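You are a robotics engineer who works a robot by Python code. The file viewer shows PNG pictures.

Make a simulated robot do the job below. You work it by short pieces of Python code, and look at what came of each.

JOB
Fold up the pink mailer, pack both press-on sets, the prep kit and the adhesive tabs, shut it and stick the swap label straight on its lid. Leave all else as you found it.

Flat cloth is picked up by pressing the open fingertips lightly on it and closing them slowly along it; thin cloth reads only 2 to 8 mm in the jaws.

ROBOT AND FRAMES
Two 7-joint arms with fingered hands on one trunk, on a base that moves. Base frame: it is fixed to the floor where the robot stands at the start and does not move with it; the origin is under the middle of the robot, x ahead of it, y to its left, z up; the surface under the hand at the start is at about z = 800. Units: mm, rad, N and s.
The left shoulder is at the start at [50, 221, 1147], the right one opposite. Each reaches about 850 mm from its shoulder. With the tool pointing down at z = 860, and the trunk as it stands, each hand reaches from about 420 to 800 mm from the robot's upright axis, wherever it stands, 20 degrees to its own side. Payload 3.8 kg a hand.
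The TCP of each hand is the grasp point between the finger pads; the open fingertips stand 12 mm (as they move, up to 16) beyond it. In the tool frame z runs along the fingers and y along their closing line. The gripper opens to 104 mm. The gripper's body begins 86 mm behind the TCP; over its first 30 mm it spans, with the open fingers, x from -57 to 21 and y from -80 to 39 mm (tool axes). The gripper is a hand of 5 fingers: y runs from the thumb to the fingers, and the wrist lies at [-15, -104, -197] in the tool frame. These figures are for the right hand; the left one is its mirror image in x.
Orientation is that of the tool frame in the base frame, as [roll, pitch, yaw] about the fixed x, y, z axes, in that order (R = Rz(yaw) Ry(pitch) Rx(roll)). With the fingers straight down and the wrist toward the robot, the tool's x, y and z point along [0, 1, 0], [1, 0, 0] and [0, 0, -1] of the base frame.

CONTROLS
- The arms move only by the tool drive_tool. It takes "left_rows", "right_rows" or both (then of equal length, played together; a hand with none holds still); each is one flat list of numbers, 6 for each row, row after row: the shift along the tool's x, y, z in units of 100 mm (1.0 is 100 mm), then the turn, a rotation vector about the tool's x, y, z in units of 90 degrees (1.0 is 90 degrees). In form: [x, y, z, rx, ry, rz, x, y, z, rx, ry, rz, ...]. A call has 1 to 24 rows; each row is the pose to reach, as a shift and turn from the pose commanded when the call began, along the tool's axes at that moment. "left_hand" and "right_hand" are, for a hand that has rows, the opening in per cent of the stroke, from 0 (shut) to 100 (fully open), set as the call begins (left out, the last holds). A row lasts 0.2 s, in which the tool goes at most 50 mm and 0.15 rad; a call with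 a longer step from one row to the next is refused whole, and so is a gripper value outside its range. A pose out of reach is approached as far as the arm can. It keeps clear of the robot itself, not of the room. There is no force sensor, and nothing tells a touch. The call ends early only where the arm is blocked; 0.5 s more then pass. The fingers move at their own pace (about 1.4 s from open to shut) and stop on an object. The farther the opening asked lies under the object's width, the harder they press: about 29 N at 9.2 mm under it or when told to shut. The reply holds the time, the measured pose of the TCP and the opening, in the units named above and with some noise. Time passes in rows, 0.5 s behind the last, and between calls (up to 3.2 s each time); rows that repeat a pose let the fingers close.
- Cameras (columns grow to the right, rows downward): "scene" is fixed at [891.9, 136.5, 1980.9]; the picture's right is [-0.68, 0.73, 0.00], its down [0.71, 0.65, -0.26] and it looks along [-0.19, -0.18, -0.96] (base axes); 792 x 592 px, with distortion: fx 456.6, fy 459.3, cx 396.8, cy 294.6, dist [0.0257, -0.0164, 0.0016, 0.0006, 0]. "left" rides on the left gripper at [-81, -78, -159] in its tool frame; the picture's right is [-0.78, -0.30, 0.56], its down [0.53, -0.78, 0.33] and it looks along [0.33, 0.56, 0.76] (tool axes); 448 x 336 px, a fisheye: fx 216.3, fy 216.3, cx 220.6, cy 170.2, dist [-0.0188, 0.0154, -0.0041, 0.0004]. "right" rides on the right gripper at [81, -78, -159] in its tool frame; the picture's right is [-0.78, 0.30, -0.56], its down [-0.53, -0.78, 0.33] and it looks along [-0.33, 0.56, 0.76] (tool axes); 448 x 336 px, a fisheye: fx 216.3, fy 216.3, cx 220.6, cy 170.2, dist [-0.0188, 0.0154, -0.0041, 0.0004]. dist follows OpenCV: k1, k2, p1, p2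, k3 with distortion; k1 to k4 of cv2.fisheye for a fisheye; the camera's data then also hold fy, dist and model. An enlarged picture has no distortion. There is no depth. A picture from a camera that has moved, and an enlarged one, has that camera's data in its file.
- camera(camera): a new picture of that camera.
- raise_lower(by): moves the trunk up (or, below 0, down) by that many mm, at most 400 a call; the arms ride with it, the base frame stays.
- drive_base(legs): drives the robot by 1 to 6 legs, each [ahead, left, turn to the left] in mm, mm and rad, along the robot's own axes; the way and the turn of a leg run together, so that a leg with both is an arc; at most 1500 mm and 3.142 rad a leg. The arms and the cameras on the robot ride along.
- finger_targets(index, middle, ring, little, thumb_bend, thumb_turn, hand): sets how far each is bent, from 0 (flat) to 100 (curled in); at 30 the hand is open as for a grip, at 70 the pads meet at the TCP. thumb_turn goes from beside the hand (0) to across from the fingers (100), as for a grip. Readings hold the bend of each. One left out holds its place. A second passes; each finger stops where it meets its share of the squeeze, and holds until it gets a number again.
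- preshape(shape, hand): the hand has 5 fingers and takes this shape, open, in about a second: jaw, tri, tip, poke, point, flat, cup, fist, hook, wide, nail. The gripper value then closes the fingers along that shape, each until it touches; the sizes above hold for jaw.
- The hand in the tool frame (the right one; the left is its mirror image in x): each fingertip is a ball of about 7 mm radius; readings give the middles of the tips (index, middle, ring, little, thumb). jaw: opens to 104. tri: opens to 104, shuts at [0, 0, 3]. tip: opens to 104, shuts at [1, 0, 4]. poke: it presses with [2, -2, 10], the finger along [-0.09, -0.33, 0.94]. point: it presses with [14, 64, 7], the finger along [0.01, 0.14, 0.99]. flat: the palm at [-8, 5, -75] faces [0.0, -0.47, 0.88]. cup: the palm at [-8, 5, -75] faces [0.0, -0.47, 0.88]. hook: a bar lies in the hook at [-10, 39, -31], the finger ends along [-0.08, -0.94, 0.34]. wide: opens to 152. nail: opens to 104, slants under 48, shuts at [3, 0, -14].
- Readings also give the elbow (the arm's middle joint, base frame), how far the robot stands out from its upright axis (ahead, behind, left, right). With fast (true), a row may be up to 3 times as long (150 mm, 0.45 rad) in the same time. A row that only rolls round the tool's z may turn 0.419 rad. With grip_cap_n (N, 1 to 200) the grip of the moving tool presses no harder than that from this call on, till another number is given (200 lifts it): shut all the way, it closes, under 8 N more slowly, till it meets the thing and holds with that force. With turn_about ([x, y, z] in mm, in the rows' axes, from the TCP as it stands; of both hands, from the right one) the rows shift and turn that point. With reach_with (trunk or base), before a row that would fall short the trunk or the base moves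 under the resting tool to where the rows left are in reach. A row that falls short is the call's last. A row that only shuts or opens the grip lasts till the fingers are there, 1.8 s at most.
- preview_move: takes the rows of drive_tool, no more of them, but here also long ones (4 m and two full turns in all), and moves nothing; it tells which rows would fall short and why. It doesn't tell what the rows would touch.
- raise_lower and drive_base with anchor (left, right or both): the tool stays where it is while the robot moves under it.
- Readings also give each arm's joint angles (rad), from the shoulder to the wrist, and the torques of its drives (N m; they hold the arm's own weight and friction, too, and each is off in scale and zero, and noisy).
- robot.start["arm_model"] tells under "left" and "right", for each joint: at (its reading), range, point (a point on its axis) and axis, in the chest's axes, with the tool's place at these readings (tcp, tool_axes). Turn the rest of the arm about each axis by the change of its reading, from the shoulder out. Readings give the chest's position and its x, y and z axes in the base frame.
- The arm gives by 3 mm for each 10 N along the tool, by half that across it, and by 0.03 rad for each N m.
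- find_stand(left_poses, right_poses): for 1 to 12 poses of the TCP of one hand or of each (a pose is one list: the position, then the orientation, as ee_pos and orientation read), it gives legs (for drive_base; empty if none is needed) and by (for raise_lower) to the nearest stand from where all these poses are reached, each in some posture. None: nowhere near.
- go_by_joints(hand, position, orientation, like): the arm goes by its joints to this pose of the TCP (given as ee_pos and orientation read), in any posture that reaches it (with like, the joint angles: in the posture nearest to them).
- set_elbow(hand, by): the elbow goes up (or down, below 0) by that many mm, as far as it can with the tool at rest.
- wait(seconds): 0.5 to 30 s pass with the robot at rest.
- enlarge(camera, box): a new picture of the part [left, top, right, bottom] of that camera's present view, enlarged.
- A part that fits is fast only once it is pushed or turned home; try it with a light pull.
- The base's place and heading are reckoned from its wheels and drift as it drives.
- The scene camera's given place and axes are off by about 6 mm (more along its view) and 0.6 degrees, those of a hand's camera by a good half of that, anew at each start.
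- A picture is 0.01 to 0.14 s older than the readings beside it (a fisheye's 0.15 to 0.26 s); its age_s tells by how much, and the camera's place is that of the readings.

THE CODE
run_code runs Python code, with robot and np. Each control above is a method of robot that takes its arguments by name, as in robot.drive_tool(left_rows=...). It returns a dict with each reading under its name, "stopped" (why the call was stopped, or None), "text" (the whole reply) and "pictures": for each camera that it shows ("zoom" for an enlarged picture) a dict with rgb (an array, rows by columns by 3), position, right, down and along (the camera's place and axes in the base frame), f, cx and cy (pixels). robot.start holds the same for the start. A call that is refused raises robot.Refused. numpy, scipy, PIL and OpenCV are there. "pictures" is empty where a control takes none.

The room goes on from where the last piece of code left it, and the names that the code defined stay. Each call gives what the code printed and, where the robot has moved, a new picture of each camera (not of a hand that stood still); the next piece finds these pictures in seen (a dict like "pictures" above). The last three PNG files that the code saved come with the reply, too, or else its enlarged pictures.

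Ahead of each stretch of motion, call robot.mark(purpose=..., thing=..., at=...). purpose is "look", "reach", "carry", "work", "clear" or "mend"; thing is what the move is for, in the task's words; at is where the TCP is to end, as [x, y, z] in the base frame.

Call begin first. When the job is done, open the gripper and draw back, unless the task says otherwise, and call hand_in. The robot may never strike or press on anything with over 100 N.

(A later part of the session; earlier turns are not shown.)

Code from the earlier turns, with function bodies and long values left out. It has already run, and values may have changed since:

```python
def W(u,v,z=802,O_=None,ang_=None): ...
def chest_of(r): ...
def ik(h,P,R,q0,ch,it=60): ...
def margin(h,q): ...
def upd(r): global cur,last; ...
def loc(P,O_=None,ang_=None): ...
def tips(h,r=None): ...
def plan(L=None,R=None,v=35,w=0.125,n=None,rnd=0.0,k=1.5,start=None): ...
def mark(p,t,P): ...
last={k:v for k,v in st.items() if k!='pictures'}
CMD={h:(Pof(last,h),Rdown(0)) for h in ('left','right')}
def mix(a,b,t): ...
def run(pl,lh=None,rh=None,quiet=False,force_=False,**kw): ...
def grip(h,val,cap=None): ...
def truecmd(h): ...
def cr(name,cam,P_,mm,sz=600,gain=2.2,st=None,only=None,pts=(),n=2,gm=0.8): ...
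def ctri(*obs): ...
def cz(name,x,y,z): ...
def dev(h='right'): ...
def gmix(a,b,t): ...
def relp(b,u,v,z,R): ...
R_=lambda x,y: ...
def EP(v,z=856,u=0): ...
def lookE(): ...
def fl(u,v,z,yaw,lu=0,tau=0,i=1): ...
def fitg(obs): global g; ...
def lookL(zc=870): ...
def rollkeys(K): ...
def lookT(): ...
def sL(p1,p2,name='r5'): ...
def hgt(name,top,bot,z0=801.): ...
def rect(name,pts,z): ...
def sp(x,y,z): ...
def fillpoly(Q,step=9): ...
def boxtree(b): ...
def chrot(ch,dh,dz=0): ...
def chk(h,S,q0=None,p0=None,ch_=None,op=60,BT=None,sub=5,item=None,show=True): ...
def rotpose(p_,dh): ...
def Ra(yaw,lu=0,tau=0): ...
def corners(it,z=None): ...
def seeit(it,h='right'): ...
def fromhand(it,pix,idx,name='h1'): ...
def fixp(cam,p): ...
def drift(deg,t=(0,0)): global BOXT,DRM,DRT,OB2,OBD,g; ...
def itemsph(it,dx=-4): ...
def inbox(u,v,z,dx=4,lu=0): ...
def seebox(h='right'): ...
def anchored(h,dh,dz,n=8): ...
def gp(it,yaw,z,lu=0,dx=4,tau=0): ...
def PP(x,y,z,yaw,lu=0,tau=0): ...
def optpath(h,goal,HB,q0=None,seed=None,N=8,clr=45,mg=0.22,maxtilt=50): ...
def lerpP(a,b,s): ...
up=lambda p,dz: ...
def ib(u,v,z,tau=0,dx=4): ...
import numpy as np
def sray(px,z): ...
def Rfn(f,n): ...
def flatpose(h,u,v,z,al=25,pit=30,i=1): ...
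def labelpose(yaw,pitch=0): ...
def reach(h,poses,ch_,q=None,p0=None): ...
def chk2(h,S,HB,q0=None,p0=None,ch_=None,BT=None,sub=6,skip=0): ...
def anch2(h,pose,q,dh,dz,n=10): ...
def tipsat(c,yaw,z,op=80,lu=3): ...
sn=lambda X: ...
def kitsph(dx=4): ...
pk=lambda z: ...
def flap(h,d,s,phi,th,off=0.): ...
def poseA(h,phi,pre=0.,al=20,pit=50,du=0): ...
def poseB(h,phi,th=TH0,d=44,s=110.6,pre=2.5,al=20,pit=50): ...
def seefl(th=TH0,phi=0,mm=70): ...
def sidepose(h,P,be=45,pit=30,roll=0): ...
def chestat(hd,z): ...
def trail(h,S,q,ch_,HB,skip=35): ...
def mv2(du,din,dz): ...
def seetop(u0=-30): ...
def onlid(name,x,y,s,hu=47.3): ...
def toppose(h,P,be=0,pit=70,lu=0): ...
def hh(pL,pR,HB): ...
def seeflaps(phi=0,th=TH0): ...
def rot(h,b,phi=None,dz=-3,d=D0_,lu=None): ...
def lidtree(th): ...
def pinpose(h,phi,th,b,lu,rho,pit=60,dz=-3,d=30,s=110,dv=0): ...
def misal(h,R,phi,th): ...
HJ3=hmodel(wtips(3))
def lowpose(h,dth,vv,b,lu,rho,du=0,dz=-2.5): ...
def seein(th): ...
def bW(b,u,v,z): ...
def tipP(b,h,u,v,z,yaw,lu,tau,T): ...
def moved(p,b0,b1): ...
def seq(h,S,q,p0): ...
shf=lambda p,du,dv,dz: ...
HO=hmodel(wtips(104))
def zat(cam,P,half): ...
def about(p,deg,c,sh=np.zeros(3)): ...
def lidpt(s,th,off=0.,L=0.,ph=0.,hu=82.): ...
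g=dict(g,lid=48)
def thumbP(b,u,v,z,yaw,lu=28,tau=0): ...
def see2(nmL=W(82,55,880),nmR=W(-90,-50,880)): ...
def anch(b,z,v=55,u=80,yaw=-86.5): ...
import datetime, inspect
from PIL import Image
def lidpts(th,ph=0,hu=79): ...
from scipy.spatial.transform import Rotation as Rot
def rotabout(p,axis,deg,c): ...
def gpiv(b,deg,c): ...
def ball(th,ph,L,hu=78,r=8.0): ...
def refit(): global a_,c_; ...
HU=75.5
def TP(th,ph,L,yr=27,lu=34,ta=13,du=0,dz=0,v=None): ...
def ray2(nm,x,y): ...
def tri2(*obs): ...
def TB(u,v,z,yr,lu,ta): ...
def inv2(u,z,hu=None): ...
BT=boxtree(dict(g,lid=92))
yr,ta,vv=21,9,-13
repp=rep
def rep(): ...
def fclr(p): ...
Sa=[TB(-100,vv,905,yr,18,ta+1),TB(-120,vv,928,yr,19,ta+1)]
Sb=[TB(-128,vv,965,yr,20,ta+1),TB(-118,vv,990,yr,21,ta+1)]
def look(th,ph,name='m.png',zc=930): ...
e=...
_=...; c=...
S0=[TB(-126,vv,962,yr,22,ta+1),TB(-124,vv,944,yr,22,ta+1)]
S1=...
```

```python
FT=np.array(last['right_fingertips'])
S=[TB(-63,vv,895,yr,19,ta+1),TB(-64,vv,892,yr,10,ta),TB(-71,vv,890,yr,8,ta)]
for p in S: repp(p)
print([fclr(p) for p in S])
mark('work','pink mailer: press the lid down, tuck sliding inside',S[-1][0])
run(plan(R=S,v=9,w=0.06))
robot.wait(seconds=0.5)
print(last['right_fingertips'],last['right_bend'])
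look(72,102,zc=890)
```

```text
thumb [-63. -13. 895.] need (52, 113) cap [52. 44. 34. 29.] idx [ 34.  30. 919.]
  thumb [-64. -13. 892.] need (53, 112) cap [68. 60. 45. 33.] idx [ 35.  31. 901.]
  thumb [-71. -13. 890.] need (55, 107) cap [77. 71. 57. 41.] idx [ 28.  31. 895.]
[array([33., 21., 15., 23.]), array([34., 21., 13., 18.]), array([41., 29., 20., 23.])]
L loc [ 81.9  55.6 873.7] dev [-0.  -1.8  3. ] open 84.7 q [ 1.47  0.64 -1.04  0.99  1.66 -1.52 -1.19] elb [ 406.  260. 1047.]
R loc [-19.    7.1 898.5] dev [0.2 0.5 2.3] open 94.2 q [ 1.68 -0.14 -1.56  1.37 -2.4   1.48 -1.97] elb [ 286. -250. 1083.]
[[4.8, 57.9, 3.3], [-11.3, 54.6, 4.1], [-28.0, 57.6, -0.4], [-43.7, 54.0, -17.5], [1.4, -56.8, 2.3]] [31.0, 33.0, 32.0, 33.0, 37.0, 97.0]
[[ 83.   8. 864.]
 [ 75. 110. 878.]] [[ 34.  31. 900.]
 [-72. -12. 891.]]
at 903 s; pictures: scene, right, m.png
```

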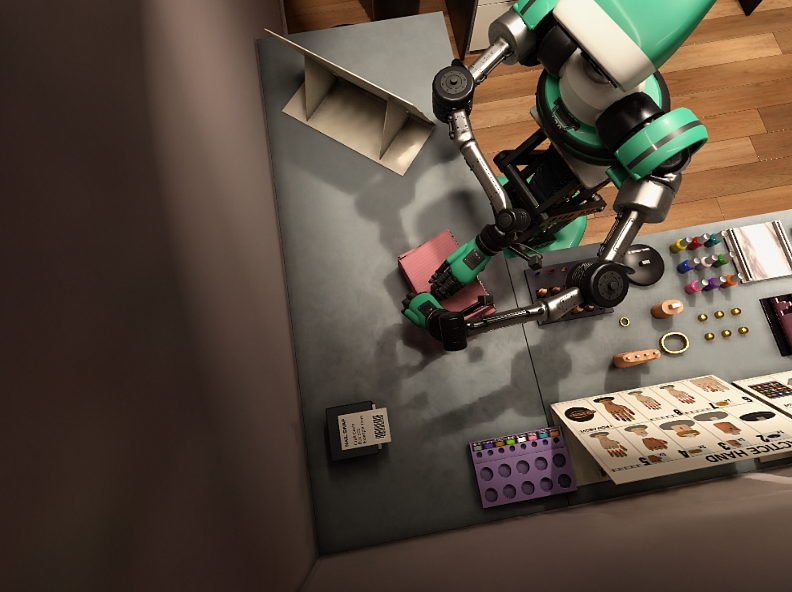

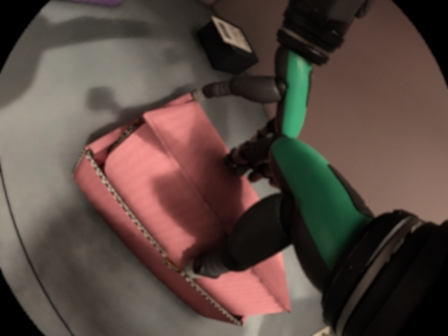

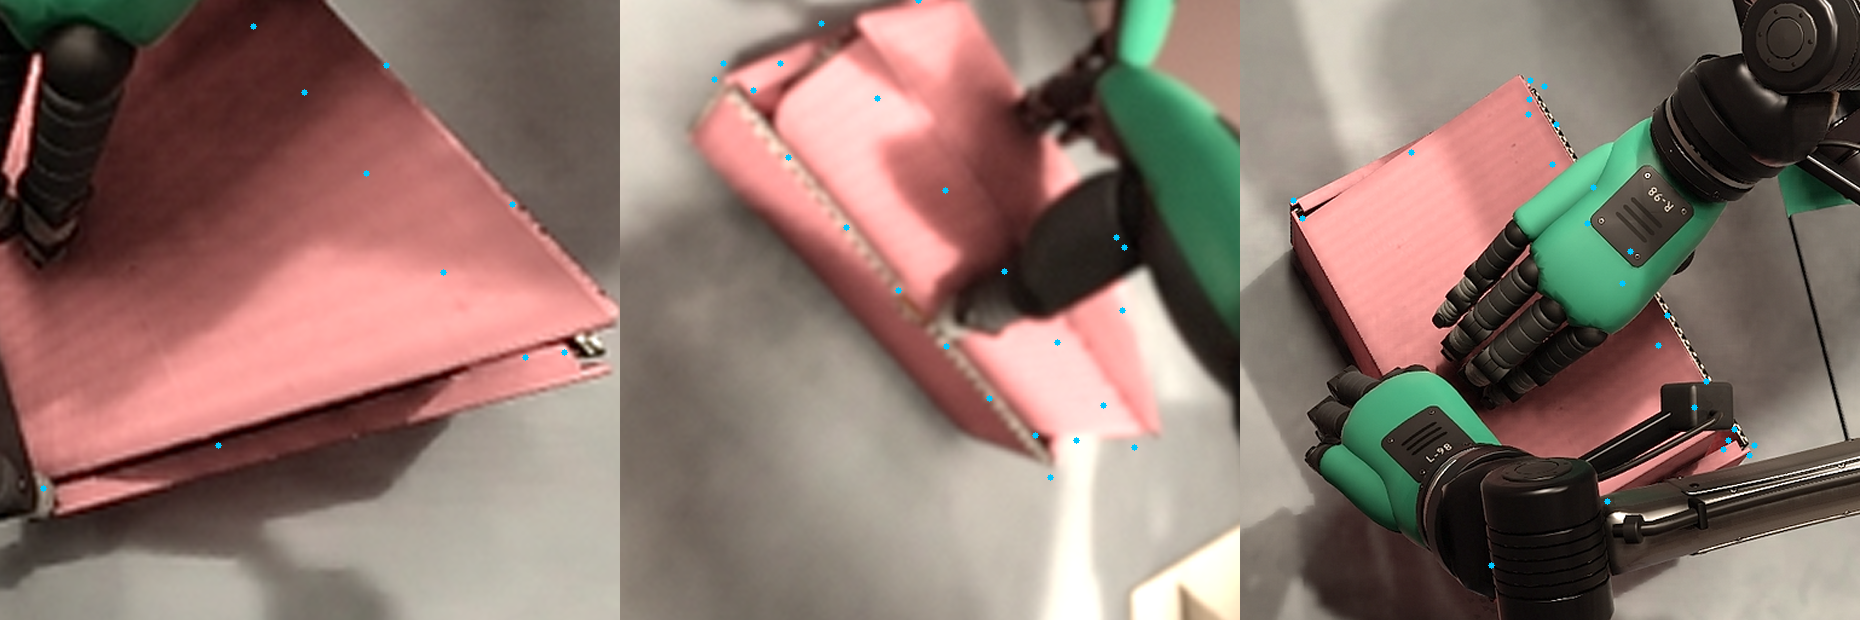

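```python
S=[TB(-81,vv,890,yr,8.5,ta),TB(-93,vv,889,yr,8.5,ta),TB(-97,vv,880,yr,8.5,ta-1),TB(-97,vv,870,yr,9,ta-3)]
for p in S: repp(p)
mark('work','pink mailer: press the lid shut',S[-1][0])
run(plan(R=S,v=7,w=0.06))
robot.wait(seconds=0.5)
print(last['right_fingertips'],last['right_bend'])
print(np.round([loc(t) for t in tips('right')]))
look(88,95,zc=880)
```

```text
thumb [-81. -13. 890.] need (56, 98) cap [78. 73. 62. 47.] idx [ 18.  31. 896.]
  thumb [-93. -13. 889.] need (59, 87) cap [81. 77. 68. 54.] idx [  6.  31. 895.]
  thumb [-97. -13. 880.] need (63, 84) cap [88. 85. 77. 62.] idx [  2.  31. 887.]
  thumb [-97. -13. 870.] need (66, 84) cap [94. 92. 85. 68.] idx [  2.  31. 879.]
L loc [ 82.2  56.8 876.8] dev [ 0.3 -0.6  6.1] open 85.5 q [ 1.47  0.64 -1.04  0.99  1.66 -1.52 -1.19] elb [ 406.  260. 1047.]
R loc [-45.4   6.8 883.2] dev [0.  0.1 5.1] open 95.2 q [ 1.66 -0.1  -1.59  1.51 -2.46  1.48 -1.86] elb [ 282. -262. 1074.]
[[4.6, 55.1, 4.3], [-10.9, 56.1, 4.3], [-28.0, 57.6, -0.4], [-43.7, 54.0, -17.5], [-0.4, -57.6, 2.7]] [34.0, 32.0, 32.0, 33.0, 33.0, 97.0]
[[  5.  30. 885.]
 [ 11.  16. 888.]
 [ 17.   1. 895.]
 [ 16. -13. 914.]
 [-98. -14. 873.]]
[[ 83.  13. 866.]
 [ 76. 109. 880.]] [[  5.  30. 885.]
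 [-98. -14. 873.]]
at 906 s; pictures: scene, right, m.png
```

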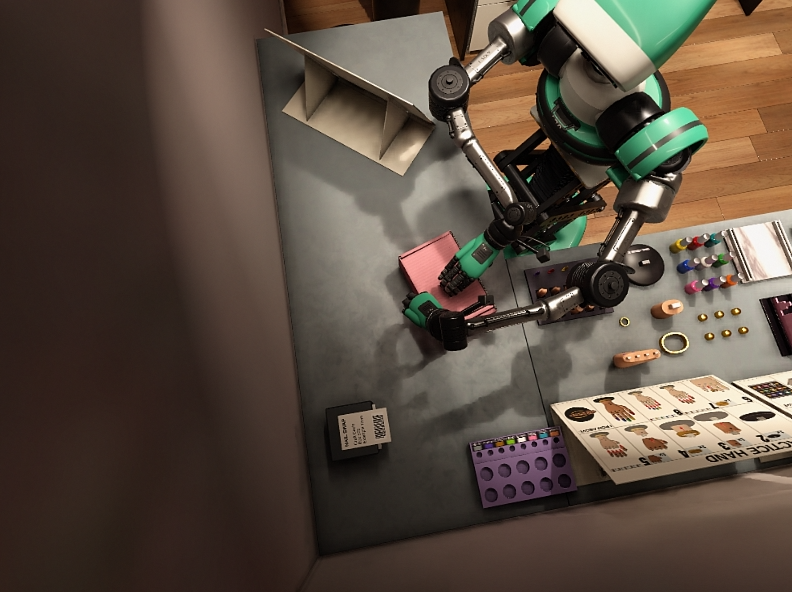

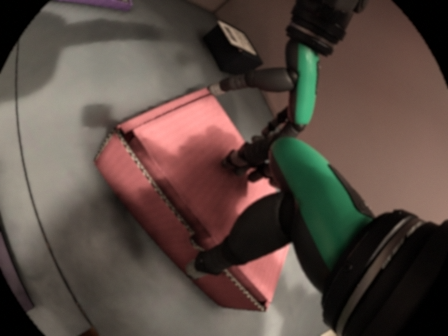

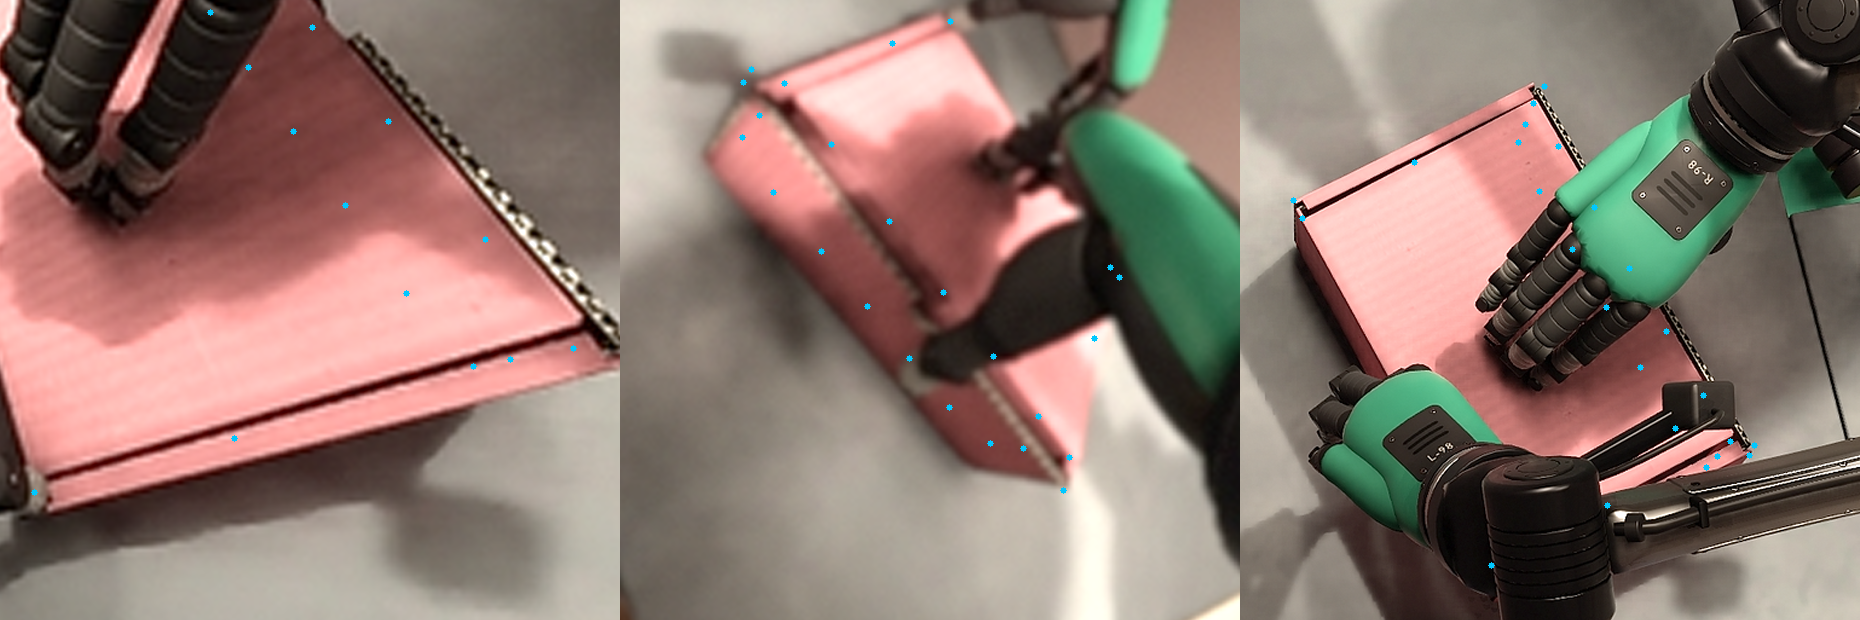

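```python
a=cr('la','scene',np.array([960,105,878.]),90,sz=620,gain=1.3)
b=cr('lb','right',np.array([950,110,860.]),110,sz=620,gain=2.0)
c=cr('lc','left',np.array([950,110,860.]),110,sz=620,gain=2.0)
Image.fromarray(np.hstack([a,b,c])).save('m.png')
p=labelpose(-37,0);print(p[0],np.round(p[1],2))
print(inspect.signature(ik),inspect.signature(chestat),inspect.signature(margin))
```

```text
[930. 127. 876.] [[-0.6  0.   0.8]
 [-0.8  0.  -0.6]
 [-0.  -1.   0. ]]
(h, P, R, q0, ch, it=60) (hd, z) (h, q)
at 906 s; pictures: m.png
```

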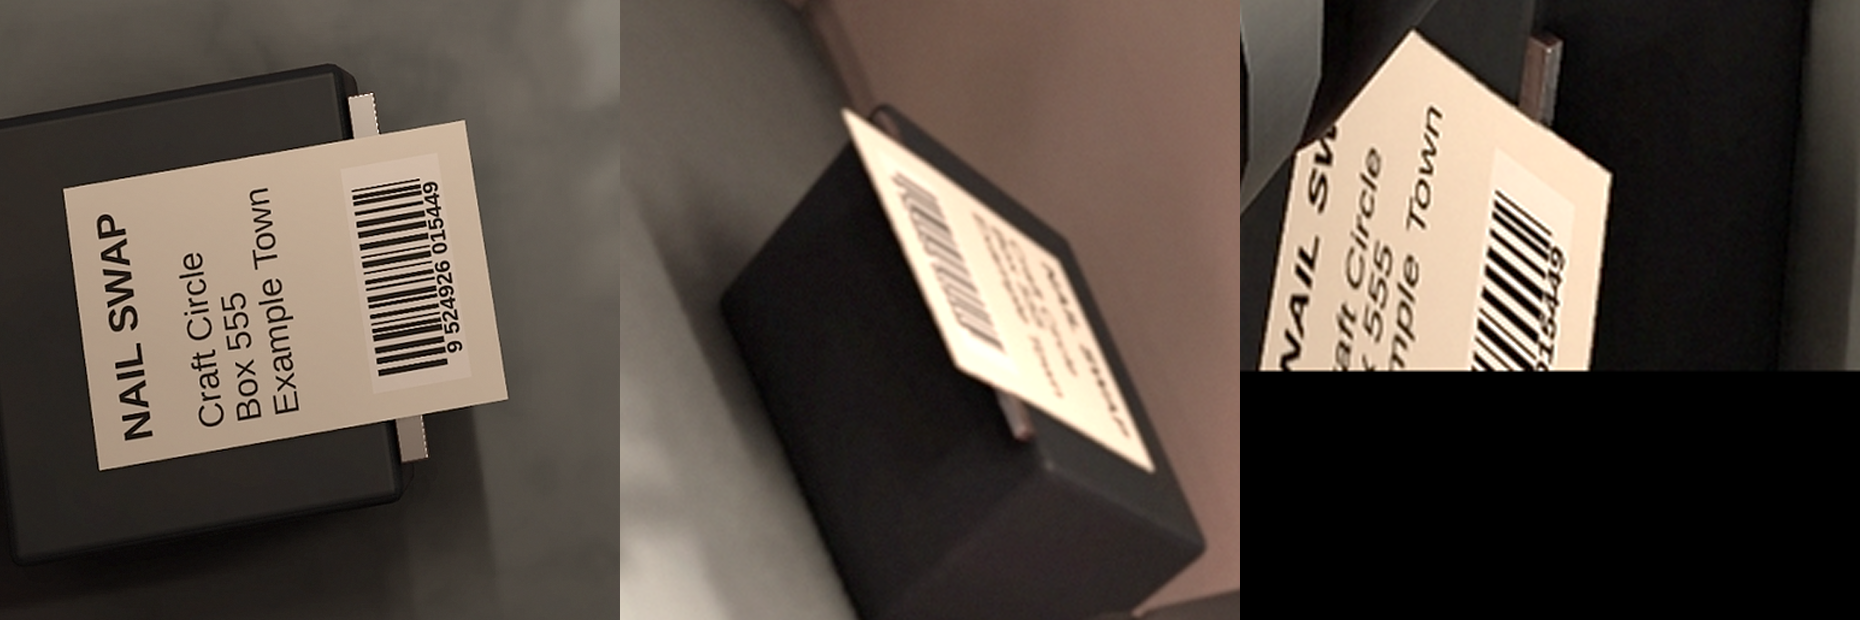

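```python
NR=ctri(('la',465,121),('lb',955-620,365),('lc',1612-1240,173));NL=ctri(('la',507,400),('lb',843-620,108))
FR_=ctri(('la',64,189),('lb',1153-620,472));FL_=ctri(('la',100,470),('lb',1068-620,238))
print(NR,NL,FR_,FL_,sep='\n')
print(cz('la',465,121,878.4),cz('la',507,400,878.4),cz('la',64,189,878.4),cz('la',100,470,878.4),cz('la',380,135,878.4),cz('la',422,415,878.4))
def LP(P,yaw,pitch=0,roll=0):
    y,p=np.radians(yaw),np.radians(pitch)
    z=np.array([np.cos(y)*np.cos(p),np.sin(y)*np.cos(p),-np.sin(p)]); x=np.array([np.sin(y),-np.cos(y),0]); yy=np.cross(z,x)
    R_=np.c_[x,yy,z]
    if roll: R_=R_@Rot.from_rotvec([0,0,np.radians(roll)]).as_matrix()
    return (np.array(P,float),R_)
print(np.round(LP([0,0,0],-37)[1],2))
qL=np.array(last['left_joint angles'])
rng=np.random.default_rng(0)
LIM=np.array(robot.start['arm_model']['left']['range']);print(LIM)
r=ik('left',*LP([924,132,878],-37,0),qL,chestat(-0.313,1111));print(r)
```

```text
(array([893.65,  99.76, 874.59]), [2.1, 0.9, 1.6])
(array([940.68, 160.4 , 875.33]), [1.2, 1.2])
(array([983.08,  30.01, 875.56]), [1.6, 1.6])
(array([1029.15,   91.56,  882.87]), [0.2, 0.2])
[893.55 101.95 878.4 ] [940.5 161.5 878.4] [983.11  31.88 878.4 ] [1029.7    91.59  878.4 ] [912.52  86.97 878.4 ] [959.27 146.92 878.4 ]
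[[-0.6 -0.   0.8]
 [-0.8  0.  -0.6]
 [ 0.  -1.  -0. ]]
[[-1.15  2.97]
 [-0.4   2.57]
 [-2.57  2.57]
 [ 0.03  2.51]
 [-2.86  2.86]
 [-2.01  2.01]
 [-3.    3.  ]]
(array([ 1.84,  0.99, -2.02,  0.99,  1.58, -0.28, -3.  ]), np.float64(0.625565713371242))
at 906 s; pictures: none, as the robot has not moved
```

```python
LN=np.array([917.1,130.5,876.]); LA=-37.9; la=np.array([np.cos(np.radians(LA)),np.sin(np.radians(LA)),0])
PKL=LN+9*la
def chain(poses,ch_,q=None,p0=None,h='left',n=8):
    q=np.array(last[h+'_joint angles']) if q is None else q; p0=CMD[h] if p0 is None else p0; out=[]
    for p in poses:
        em=0;mm=9
        for t in np.linspace(0,1,n+1)[1:]:
            pp=mix(p0,p,t); q,e=ik(h,pp[0],pp[1],q,ch_); em=max(em,e); mm=min(mm,margin(h,q))
        out.append((round(float(em),1),round(float(mm),2),round(float(margin(h,q)),2),np.round(q,2).tolist())); p0=p
    return out
for cz_ in (1111,1190):
  for off in (-25,0,20):
    pre=LP(PKL-la*45+[0,0,5],LA+off,3); pk=LP(PKL,LA+off,0)
    plc=LP(W(-45,0,904),g['th']+off,15)
    o=chain([up(CMD['left'],70),pre,pk,up(pk,60),up(plc,50),plc],chestat(-0.313,cz_))
    print(cz_,off,[x[:3] for x in o]);print('    ',o[2][3],o[5][3])
```

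```text
1111 -25 [(0.0, 0.38, 0.38), (0.9, 0.0, 0.0), (0.4, 0.0, 0.0), (0.4, 0.0, 0.0), (0.9, 0.0, 0.0), (1.0, 0.0, 0.0)]
     [1.58, 0.44, -2.55, 0.03, 0.5, 1.22, -1.56] [1.77, 0.19, -2.57, 0.03, -0.11, 1.59, -0.83]
1111 0 [(0.0, 0.38, 0.38), (0.5, 0.0, 0.0), (0.8, 0.0, 0.0), (0.8, 0.0, 0.0), (0.6, 0.0, 0.06), (0.0, 0.06, 0.08)]
     [1.81, 1.04, -1.88, 0.99, 1.42, -0.33, -3.0] [2.0, 1.15, -1.98, 2.44, 0.8, -1.21, -1.71]
1111 20 [(0.0, 0.38, 0.38), (0.0, 0.05, 0.05), (0.1, 0.0, 0.0), (0.1, 0.0, 0.0), (0.0, 0.16, 0.16), (0.0, 0.16, 0.17)]
     [1.59, 0.63, -1.65, 0.62, 1.51, -0.41, -3.0] [1.9, 0.91, -1.86, 2.34, 0.84, -1.52, -1.33]
1190 -25 [(0.0, 0.5, 0.5), (0.8, 0.0, 0.0), (0.5, 0.0, 0.0), (0.5, 0.0, 0.0), (0.2, 0.0, 0.03), (0.0, 0.03, 0.06)]
     [1.58, 0.5, -2.57, 0.44, 0.58, 1.01, -1.76] [2.12, 1.13, -2.5, 2.23, -2.42, 0.57, 1.07]
1190 0 [(0.0, 0.5, 0.5), (0.6, 0.0, 0.0), (0.8, 0.0, 0.0), (0.8, 0.0, 0.0), (0.7, 0.0, 0.19), (0.0, 0.2, 0.25)]
     [1.66, 0.85, -2.12, 0.74, 1.59, -0.12, -3.0] [1.86, 0.99, -2.2, 2.26, 0.58, -1.04, -1.53]
1190 20 [(0.0, 0.5, 0.5), (0.3, 0.0, 0.0), (0.3, 0.0, 0.0), (0.3, 0.0, 0.0), (0.0, 0.28, 0.28), (0.0, 0.29, 0.34)]
     [1.36, 0.51, -1.58, 0.38, 1.44, -0.29, -3.0] [1.51, 0.86, -1.82, 2.17, 0.59, -1.44, -1.35]
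at 906 s; pictures: none, as the robot has not moved
```

```python
ch1=chestat(-0.313,1111);ch2=chestat(-0.313,1170)
for nm_,ch_ in (('1111',ch1),('1170',ch2)):
  for off,pit in ((0,0),(15,0),(30,0),(15,10),(30,10),(0,15)):
    pk=LP(PKL,LA+off,pit); sol=[]
    for i in range(14):
        q0=np.array([1.6,0.7,-1.6,0.9,1.5,-0.4,-2.7])+rng.normal(0,1,7)*[.3,.3,.7,.2,.7,.5,.3] if i<7 else np.array([1.6,0.7,-1.6,0.9,-1.6,0.4,0.2])+rng.normal(0,1,7)*[.3,.3,.7,.2,.7,.5,.3]
        q,e=ik('left',pk[0],pk[1],np.clip(q0,LIM[:,0]+.1,LIM[:,1]-.1),ch_,it=80)
        if e<1: sol.append((margin('left',q),q))
    A=[s for s in sol if s[1][6]<-2];B=[s for s in sol if s[1][6]>=-2]
    f=lambda L:(lambda s:(round(s[0],2),np.round(s[1],2).tolist()))(max(L,key=lambda s:s[0])) if L else None
    print(nm_,off,pit,f(A),f(B))
```

```text
1111 0 0 (np.float64(0.0), [1.85, 0.94, -2.05, 0.97, 1.58, -0.25, -3.0]) (np.float64(0.33), [1.39, 0.48, -0.68, 0.37, -1.65, 0.81, -0.92])
1111 15 0 (np.float64(0.0), [1.64, 0.72, -1.77, 0.73, 1.55, -0.37, -3.0]) (np.float64(0.4), [1.49, 0.52, -1.27, 0.44, -1.5, 0.52, -0.39])
1111 30 0 (np.float64(0.41), [1.64, 0.52, -1.82, 0.59, 1.33, -0.43, -2.59]) (np.float64(0.55), [1.42, 0.5, -1.09, 0.59, -2.29, 0.58, 0.38])
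1111 15 10 (np.float64(0.0), [1.79, 0.75, -1.96, 0.68, 1.71, -0.55, -3.0]) (np.float64(0.31), [1.62, 0.48, -1.66, 0.34, -1.2, 0.68, -0.36])
1111 30 10 (np.float64(0.0), [1.63, 0.37, -1.66, 0.28, 1.57, -0.66, -3.0]) (np.float64(0.43), [1.71, 0.45, -2.02, 0.46, -1.33, 0.59, 0.26])
1111 0 15 (np.float64(0.0), [1.83, 1.04, -1.81, 0.91, 1.46, -0.69, -3.0]) (np.float64(0.42), [1.61, 0.59, -1.57, 0.46, -1.12, 0.87, -0.66])
1170 0 0 (np.float64(0.0), [1.6, 0.93, -1.82, 0.83, 1.4, -0.23, -3.0]) (np.float64(0.46), [1.27, 0.57, -1.16, 0.49, -1.2, 0.56, -0.89])
1170 15 0 (np.float64(0.0), [1.52, 0.65, -1.89, 0.52, 1.65, -0.25, -3.0]) (np.float64(0.36), [1.25, 0.46, -1.2, 0.4, -1.42, 0.45, -0.52])
1170 30 0 (np.float64(0.3), [1.45, 0.41, -1.86, 0.4, 1.48, -0.31, -2.7]) (np.float64(0.35), [1.46, 0.41, -2.01, 0.38, -1.44, 0.28, 0.37])
1170 15 10 (np.float64(0.0), [1.5, 0.61, -1.75, 0.55, 1.55, -0.5, -3.0]) (np.float64(0.45), [1.23, 0.4, -0.62, 0.48, -2.24, 0.77, -0.29])
1170 30 10 (np.float64(0.21), [1.42, 0.39, -1.74, 0.33, 1.63, -0.56, -2.79]) (np.float64(0.3), [1.43, 0.4, -1.83, 0.33, -1.38, 0.54, 0.17])
1170 0 15 (np.float64(0.0), [1.4, 0.96, -1.53, 0.81, 1.47, -0.63, -3.0]) (np.float64(0.35), [1.36, 0.5, -1.23, 0.39, -1.41, 0.88, -0.71])
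at 906 s; pictures: none, as the robot has not moved
```

```python
OFFY=26
PKL=LN+6*la
hz=np.array([np.cos(np.radians(LA+OFFY)),np.sin(np.radians(LA+OFFY)),0])
pk=LP(PKL,LA+OFFY,0); pre=LP(PKL-hz*45,LA+OFFY,0)
def place(u,z,pit,v=0,dy=0):
    p=LP(W(u,v,z),g['th']+OFFY+dy,0); return rotabout(p,W(0,1,0)-W(0,0,0),pit,p[0])
plc=place(-49,911,18); print(np.round(plc[1],2))
BT=boxtree(dict(g,lid=96,th=g['th']))
a0=shf(CMD['left'],12,0,45); a1=mix(a0,up(pre,40),0.5); a1=(np.array([770,110,950.]),a1[1])
chk2('left',[a0,a1,up(LP(PKL-hz*70,LA+OFFY,5),15),pre,pk],HO,BT=BT)
q_=chain([a0,a1,pre,pk],ch1)[-1][3]
for ch_ in (ch1,chestat(-0.313,1180)):
    chk2('left',[up(pk,40),up(plc,50),plc],HJ3,q0=np.array(q_),p0=pk,ch_=ch_,BT=BT)
    for ya,lu_,ta in [(10,10,15),(25,10,20),(0,15,15)]:
        S=[tipP(g,'right',10,-70,960,ya-g['th'],lu_,ta,[0,0,4]),tipP(g,'right',42,0,886,ya-g['th'],lu_,ta,[0,0,4]),tipP(g,'right',-45,0,886,ya-g['th'],lu_,ta,[0,0,4])]
        print(ya,lu_,ta,'hh',round(hh(plc,S[1],HJ3)),end=' ');chk2('right',S,HJ3,ch_=ch_,BT=BT)
```

```text
[[ 0.08 -0.29  0.95]
 [-0.99  0.11  0.11]
 [-0.14 -0.95 -0.28]]
left e0 m0.42 s248/275 b49/-4 d203 | e0 m0.41 s255/275 b91/26 d141 | e0 m0.49 s189/190 b39/45 d62 | e0 m0.49 s189/190 b51/54 d56 | e0 m0.13 s195/190 b54/57 d17 [ 1.48  0.54 -1.34  0.58  1.15 -0.5  -2.87] elb [ 411.  233. 1038.]
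left e0 m0.17 s220/191 b73/78 d-6 | e0 m0.07 s216/219 b17/21 d46 | e0 m0.09 s229/217 b11/-1 d369 [ 1.55  0.81 -1.5   2.26  0.79 -1.86 -1.45] elb [ 397.  305. 1058.]
10 10 15 hh 30 right e0 m0.33 s3/241 b64/5 d335 | e0 m0.20 s9/248 b60/1 d265 | e0 m0.21 s20/297 b60/1 d276 [ 1.72 -0.15 -1.59  1.44 -2.35  1.51 -2.09] elb [ 287. -250. 1088.]
25 10 20 hh 34 right e0 m0.34 s4/250 b64/5 d334 | e0 m0.17 s12/257 b58/-0 d258 | e0 m0.19 s22/302 b58/-1 d269 [ 1.74 -0.15 -1.58  1.38 -2.21  1.43 -2.41] elb [ 287. -249. 1095.]
0 15 15 hh 23 right e0 m0.33 s5/250 b64/5 d336 | e0 m0.16 s11/258 b60/2 d272 | e0 m0.18 s31/309 b59/2 d283 [ 1.71 -0.2  -1.64  1.44 -2.47  1.62 -1.88] elb [ 288. -234. 1086.]
left e29 m0.00 s208/191 b68/78 d-6 | e0 m0.26 s232/219 b17/21 d46 | e0 m0.27 s238/217 b11/-1 d369 [ 1.48  0.77 -1.71  2.12  0.69 -1.67 -1.39] elb [ 380.  300. 1123.]
10 10 15 hh 30 right e0 m0.31 s47/241 b64/5 d335 | e0 m0.13 s53/248 b60/1 d265 | e0 m0.16 s59/297 b60/1 d276 [ 1.56 -0.17 -1.72  1.31 -2.4   1.35 -2.06] elb [ 264. -235. 1134.]
25 10 20 hh 34 right e0 m0.31 s47/250 b64/5 d334 | e0 m0.09 s57/257 b58/-0 d258 | e0 m0.12 s62/302 b58/-1 d269 [ 1.59 -0.18 -1.72  1.25 -2.26  1.27 -2.39] elb [ 265. -232. 1141.]
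0 15 15 hh 23 right e0 m0.30 s48/250 b64/5 d336 | e0 m0.10 s54/258 b60/2 d272 | e0 m0.12 s68/309 b59/2 d283 [ 1.54 -0.23 -1.77  1.31 -2.54  1.47 -1.84] elb [ 263. -218. 1128.]
at 906 s; pictures: none, as the robot has not moved
```

```python
rW=shf(CMD['right'],-4,10,55)
mark('clear','pink mailer (shut)',a0[0])
run(plan(L=[shf(CMD['left'],4,0,14),a0],R=[up(CMD['right'],18),rW],v=22,w=0.1),quiet=True)
pre2=LP(PKL-hz*42,LA+OFFY,0)
mark('reach','swap label',pre2[0])
a1=(np.array([770,110,945.]),mix(a0,pre2,0.55)[1])
pl=plan(L=[a1,up(LP(PKL-hz*75,LA+OFFY,5),12),pre2],v=38,w=0.135)
run(pl,lh=34)
robot.wait(seconds=0.5)
print(last['left_fingertips'])
a=cr('la','scene',np.array([930,120,878.]),110,sz=620,gain=1.3)
b=cr('lb','left',np.array([930,120,876.]),80,sz=620,gain=1.8,pts=[LN,PKL,np.array([893.6,100.5,876]),np.array([940.6,160.6,876])])
c=cr('c','right',W(-60,0,878),130,sz=620,gain=1.5,pts=lidpts(90,90,HU))
Image.fromarray(np.hstack([a,b,c])).save('m.png')
```

```text
L loc [248.5 226.5 875.4] dev [-0.  -0.9 -0.6] open 33.5 q [ 1.42  0.78 -1.35  1.02  0.9  -0.58 -2.53] elb [ 391.  300. 1035.]
R loc [-50.   18.4 932.5] dev [-0.5  1.7 -0.6] open 97.0 q [ 1.76 -0.14 -1.54  1.47 -2.34  1.52 -1.89] elb [ 286. -250. 1108.]
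[[-6.2, 25.4, 4.0], [10.9, 24.1, 4.1], [27.8, 24.9, -0.2], [43.1, 27.3, -12.0], [0.3, -26.2, 3.4]]
at 912 s; pictures: scene, right, left, m.png
```

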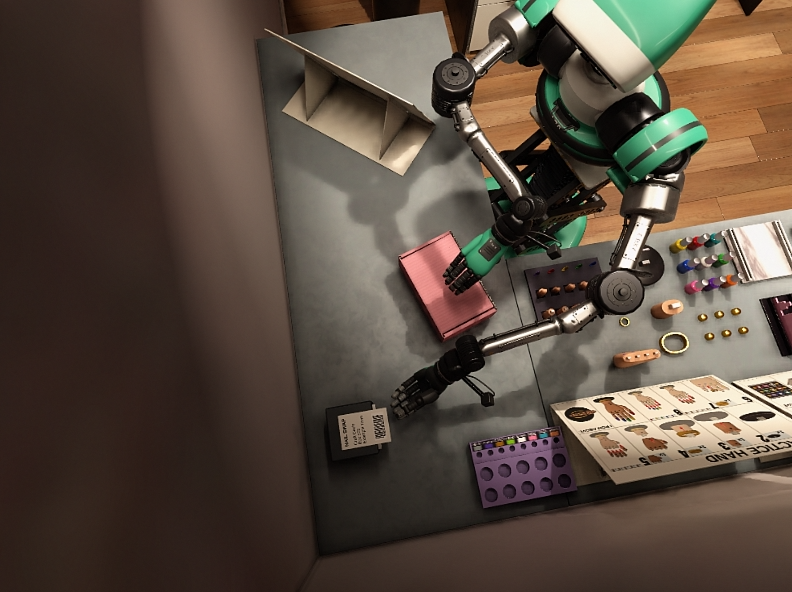

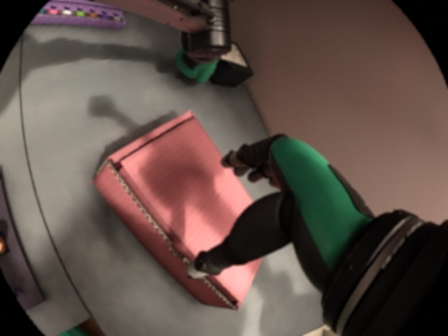

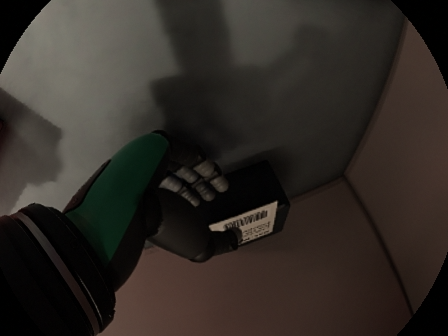

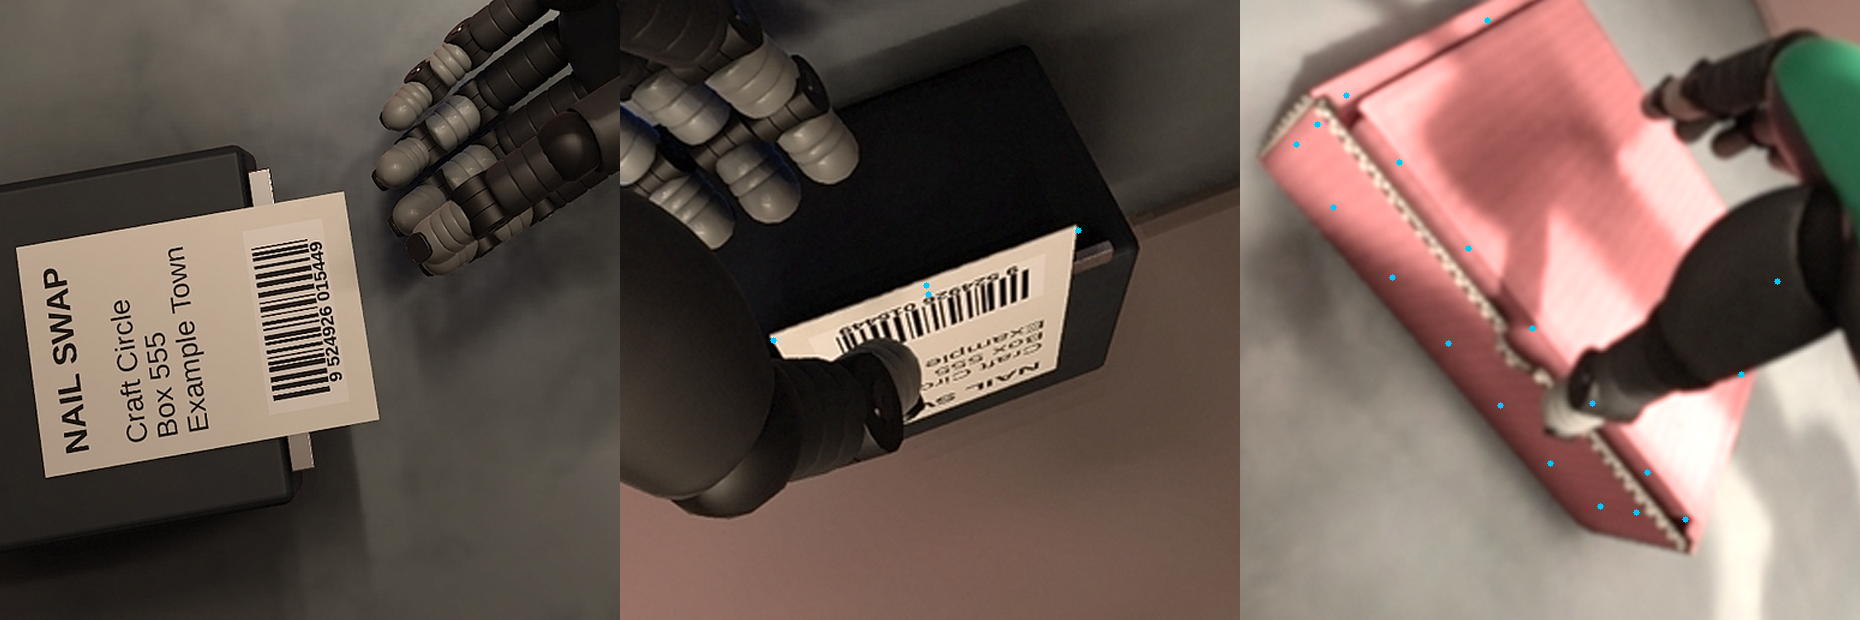

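```python
PKL=LN+5.5*la+np.array([0,0,-0.5])
pk=LP(PKL+np.array([0,0.8,0.5]),LA+OFFY,0)
mark('reach','swap label',pk[0])
run(plan(L=[pk],v=14,w=0.1),quiet=True)
print(dev('left'),last['stopped'])
grip('left',0,25)
rep();print(last['left_fingertips'])
robot.wait(seconds=0.5)
a=cr('la','scene',np.array([940,110,878.]),100,sz=620,gain=1.3)
b=cr('lb','left',np.array([930,120,876.]),70,sz=620,gain=1.8)
c=cr('c','right',np.array([930,120,876.]),90,sz=620,gain=2)
Image.fromarray(np.hstack([a,b,c])).save('m.png')
```

```text
[-0.3 -0.4  0.4] None
left opening 0.0 None
L loc [289.2 235.4 876.1] dev [-0.1  0.9  0.1] open 0.0 q [ 1.47  0.55 -1.31  0.6   1.13 -0.52 -2.88] elb [ 409.  234. 1038.]
R loc [-49.6  18.5 932.2] dev [-0.1  1.8 -0.9] open 97.0 q [ 1.76 -0.14 -1.54  1.47 -2.34  1.52 -1.89] elb [ 286. -250. 1108.]
[[-5.8, 3.1, 3.8], [13.1, 3.2, 4.3], [27.5, 4.4, -0.5], [42.8, 0.7, -12.1], [-1.4, -6.1, 2.1]]
at 916 s; pictures: scene, left, m.png
```

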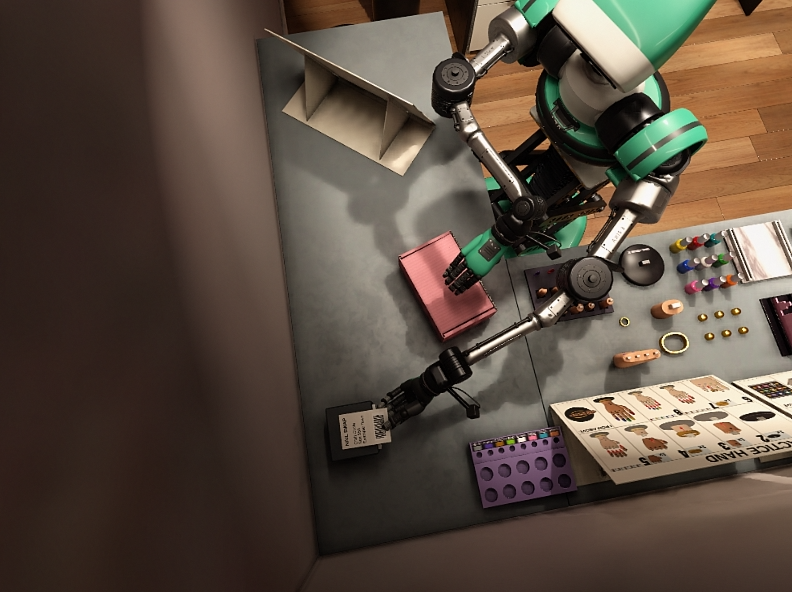

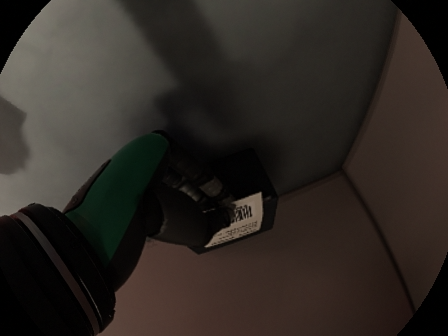

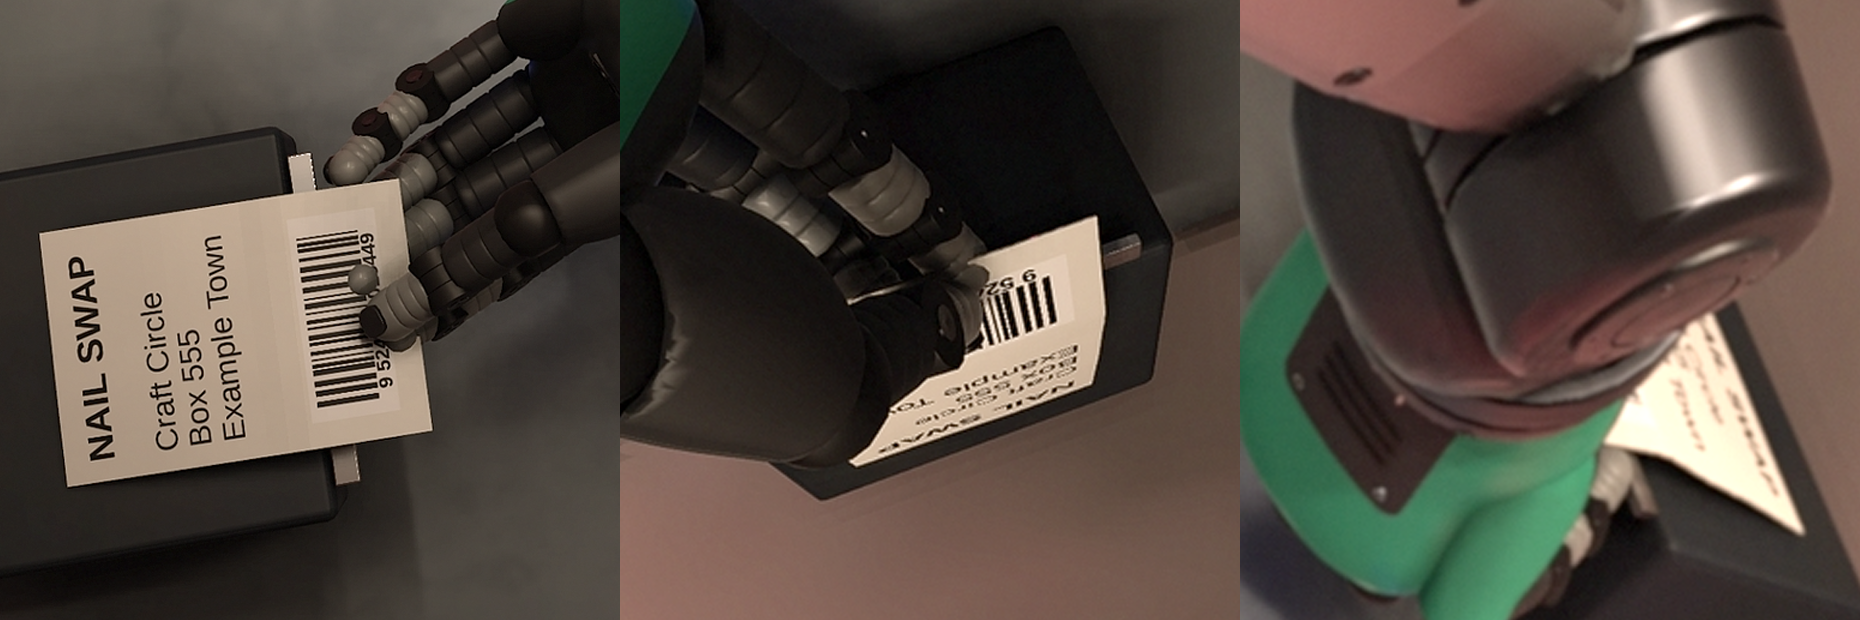

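```python
p1=(pk[0]-la*10+[0,0,8],pk[1]); p2=(pk[0]-la*28+[0,0,28],pk[1])
mark('carry','swap label',p2[0])
run(plan(L=[p1,p2],v=8,w=0.1),lh=0,grip_cap_n=12)
print(last['left_fingertips'])
robot.wait(seconds=0.5)
def lk(P,mm=100):
    a=cr('la','scene',P,mm,sz=620,gain=1.3)
    b=cr('lb','left',P,mm,sz=620,gain=1.8)
    c=cr('lc','right',P,mm*1.1,sz=620,gain=2)
    Image.fromarray(np.hstack([a,b,c])).save('m.png')
lk(np.array([940,110,885.]))
```

```text
L loc [262.6 244.1 903.5] dev [ 0.1  1.2 -0.5] open 0.0 q [ 1.5   0.75 -1.38  0.91  1.05 -0.58 -2.67] elb [ 397.  288. 1049.]
R loc [-49.9  18.3 932.3] dev [-0.4  1.6 -0.8] open 97.0 q [ 1.76 -0.14 -1.54  1.47 -2.34  1.52 -1.89] elb [ 286. -250. 1108.]
[[-5.8, 3.1, 3.8], [11.3, 3.4, 3.7], [27.5, 3.2, -0.3], [42.8, 0.7, -12.1], [0.3, -7.9, 3.3]]
at 919 s; pictures: scene, left, m.png
```

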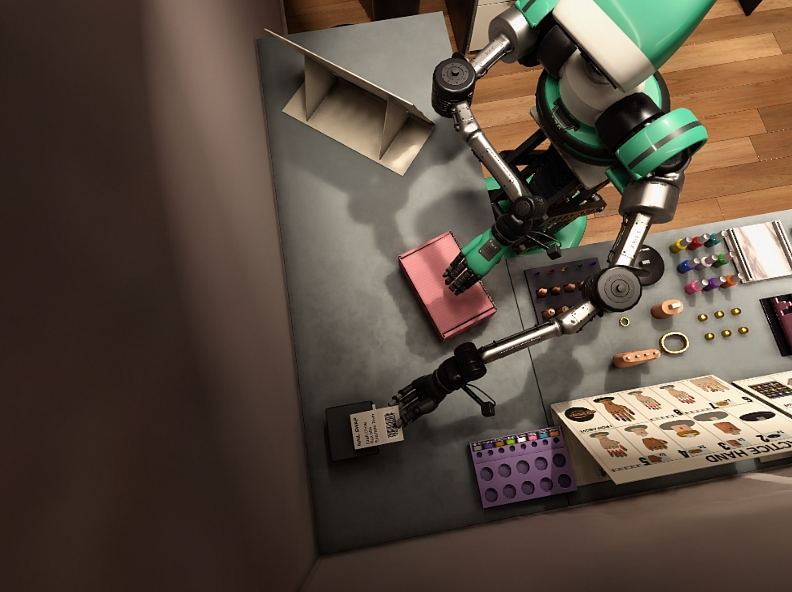

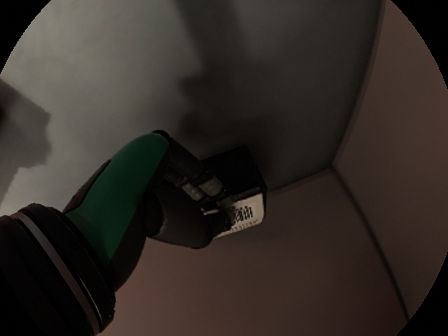

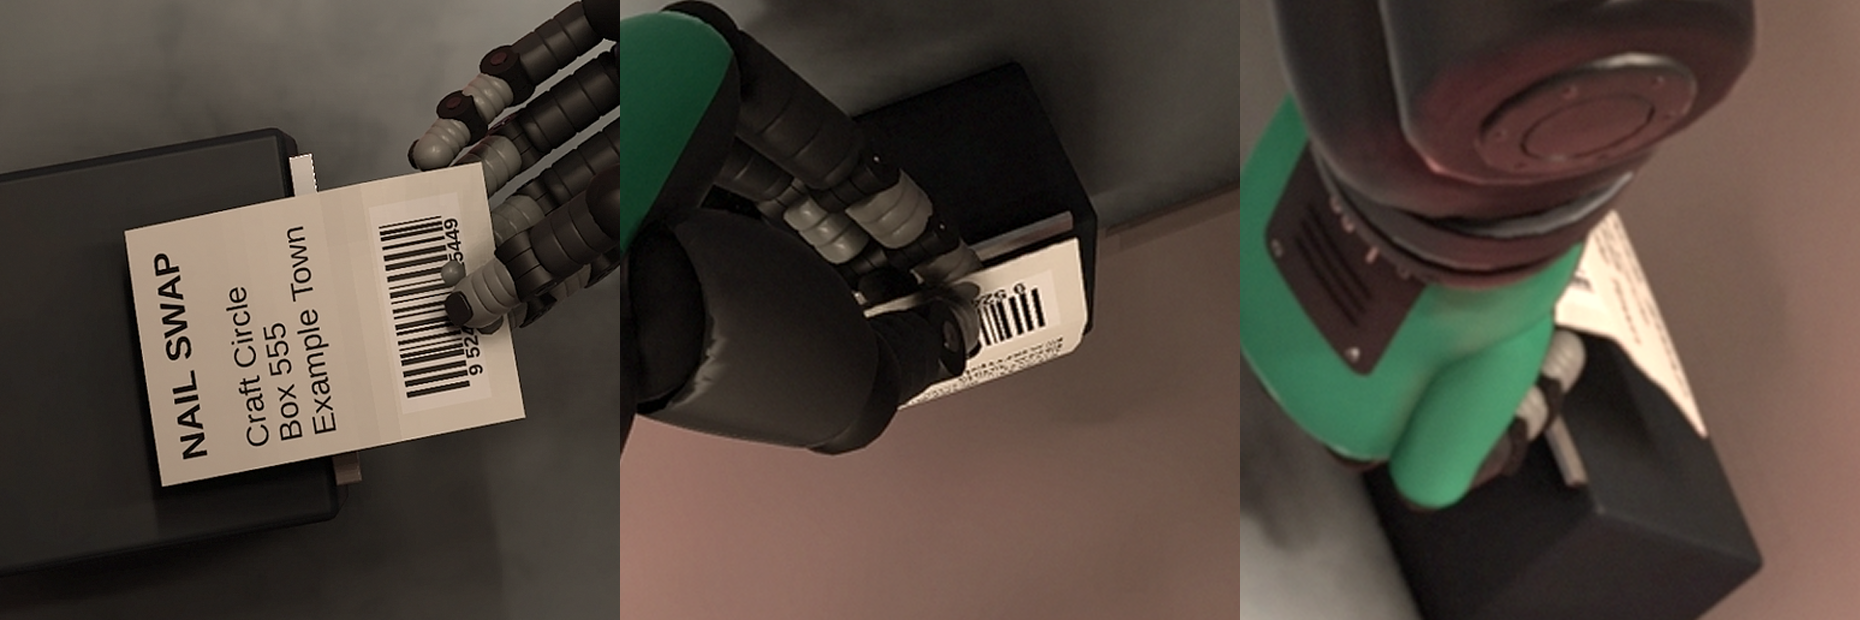

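```python
hov=place(-49,948,10)
mark('carry','swap label',hov[0])
r=robot.raise_lower(by=70);upd(r);print(r['stopped'])
for h in ('left','right'): CMD[h]=truecmd(h)
ch=chest_of(last); rep()
rW=tipP(g,'right',25,-105,945,12-g['th'],10,15,[0,0,4])
mL=(np.array([700,95,975.]),mix(CMD['left'],hov,0.5)[1]); mR=mix(CMD['right'],rW,0.7)
chk2('left',[mL,hov],HJ3,BT=BT);chk2('right',[mR,rW],HO,BT=BT)
print(hh(hov,rW,HJ3),hh(mL,mR,HO))
```

```text
None
left 20 res 1.0 dP [ 0.2  0.5 70.2] dR [0.  0.  0.1] meas-cmd [ 0.1 -0.7 -1.9]
right 25 res 1.2 dP [-0.1  0.6 69.2] dR [-0.  -0.1 -0. ] meas-cmd [ 0.6  0.3 -1.7]
L loc [262.8 242.8 972.3] dev [ 0.1 -0.7 -1.9] open 0.0 q [ 1.3   0.55 -0.97  0.65  0.93 -0.63 -2.96] elb [ 384.  248. 1103.]
R loc [ -48.9   17.6 1000.6] dev [ 0.6  0.3 -1.7] open 97.0 q [ 1.9  -0.17 -1.78  1.39 -2.08  1.28 -1.8 ] elb [ 258. -236. 1240.]
left e0 m0.34 s219/220 b57/53 d80 | e0 m0.16 s242/223 b38/31 d229 [ 0.94  0.74 -1.17  2.19  0.27 -1.85 -1.66] elb [ 333.  310. 1034.]
right e0 m0.27 s111/234 b136/75 d324 | e0 m0.46 s103/201 b117/61 d324 [ 1.87  0.12 -1.92  1.49 -2.1   1.09 -2.15] elb [ 244. -319. 1230.]
15.750204443577104 1.5577507427714465
at 921 s; pictures: scene, right, left
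```

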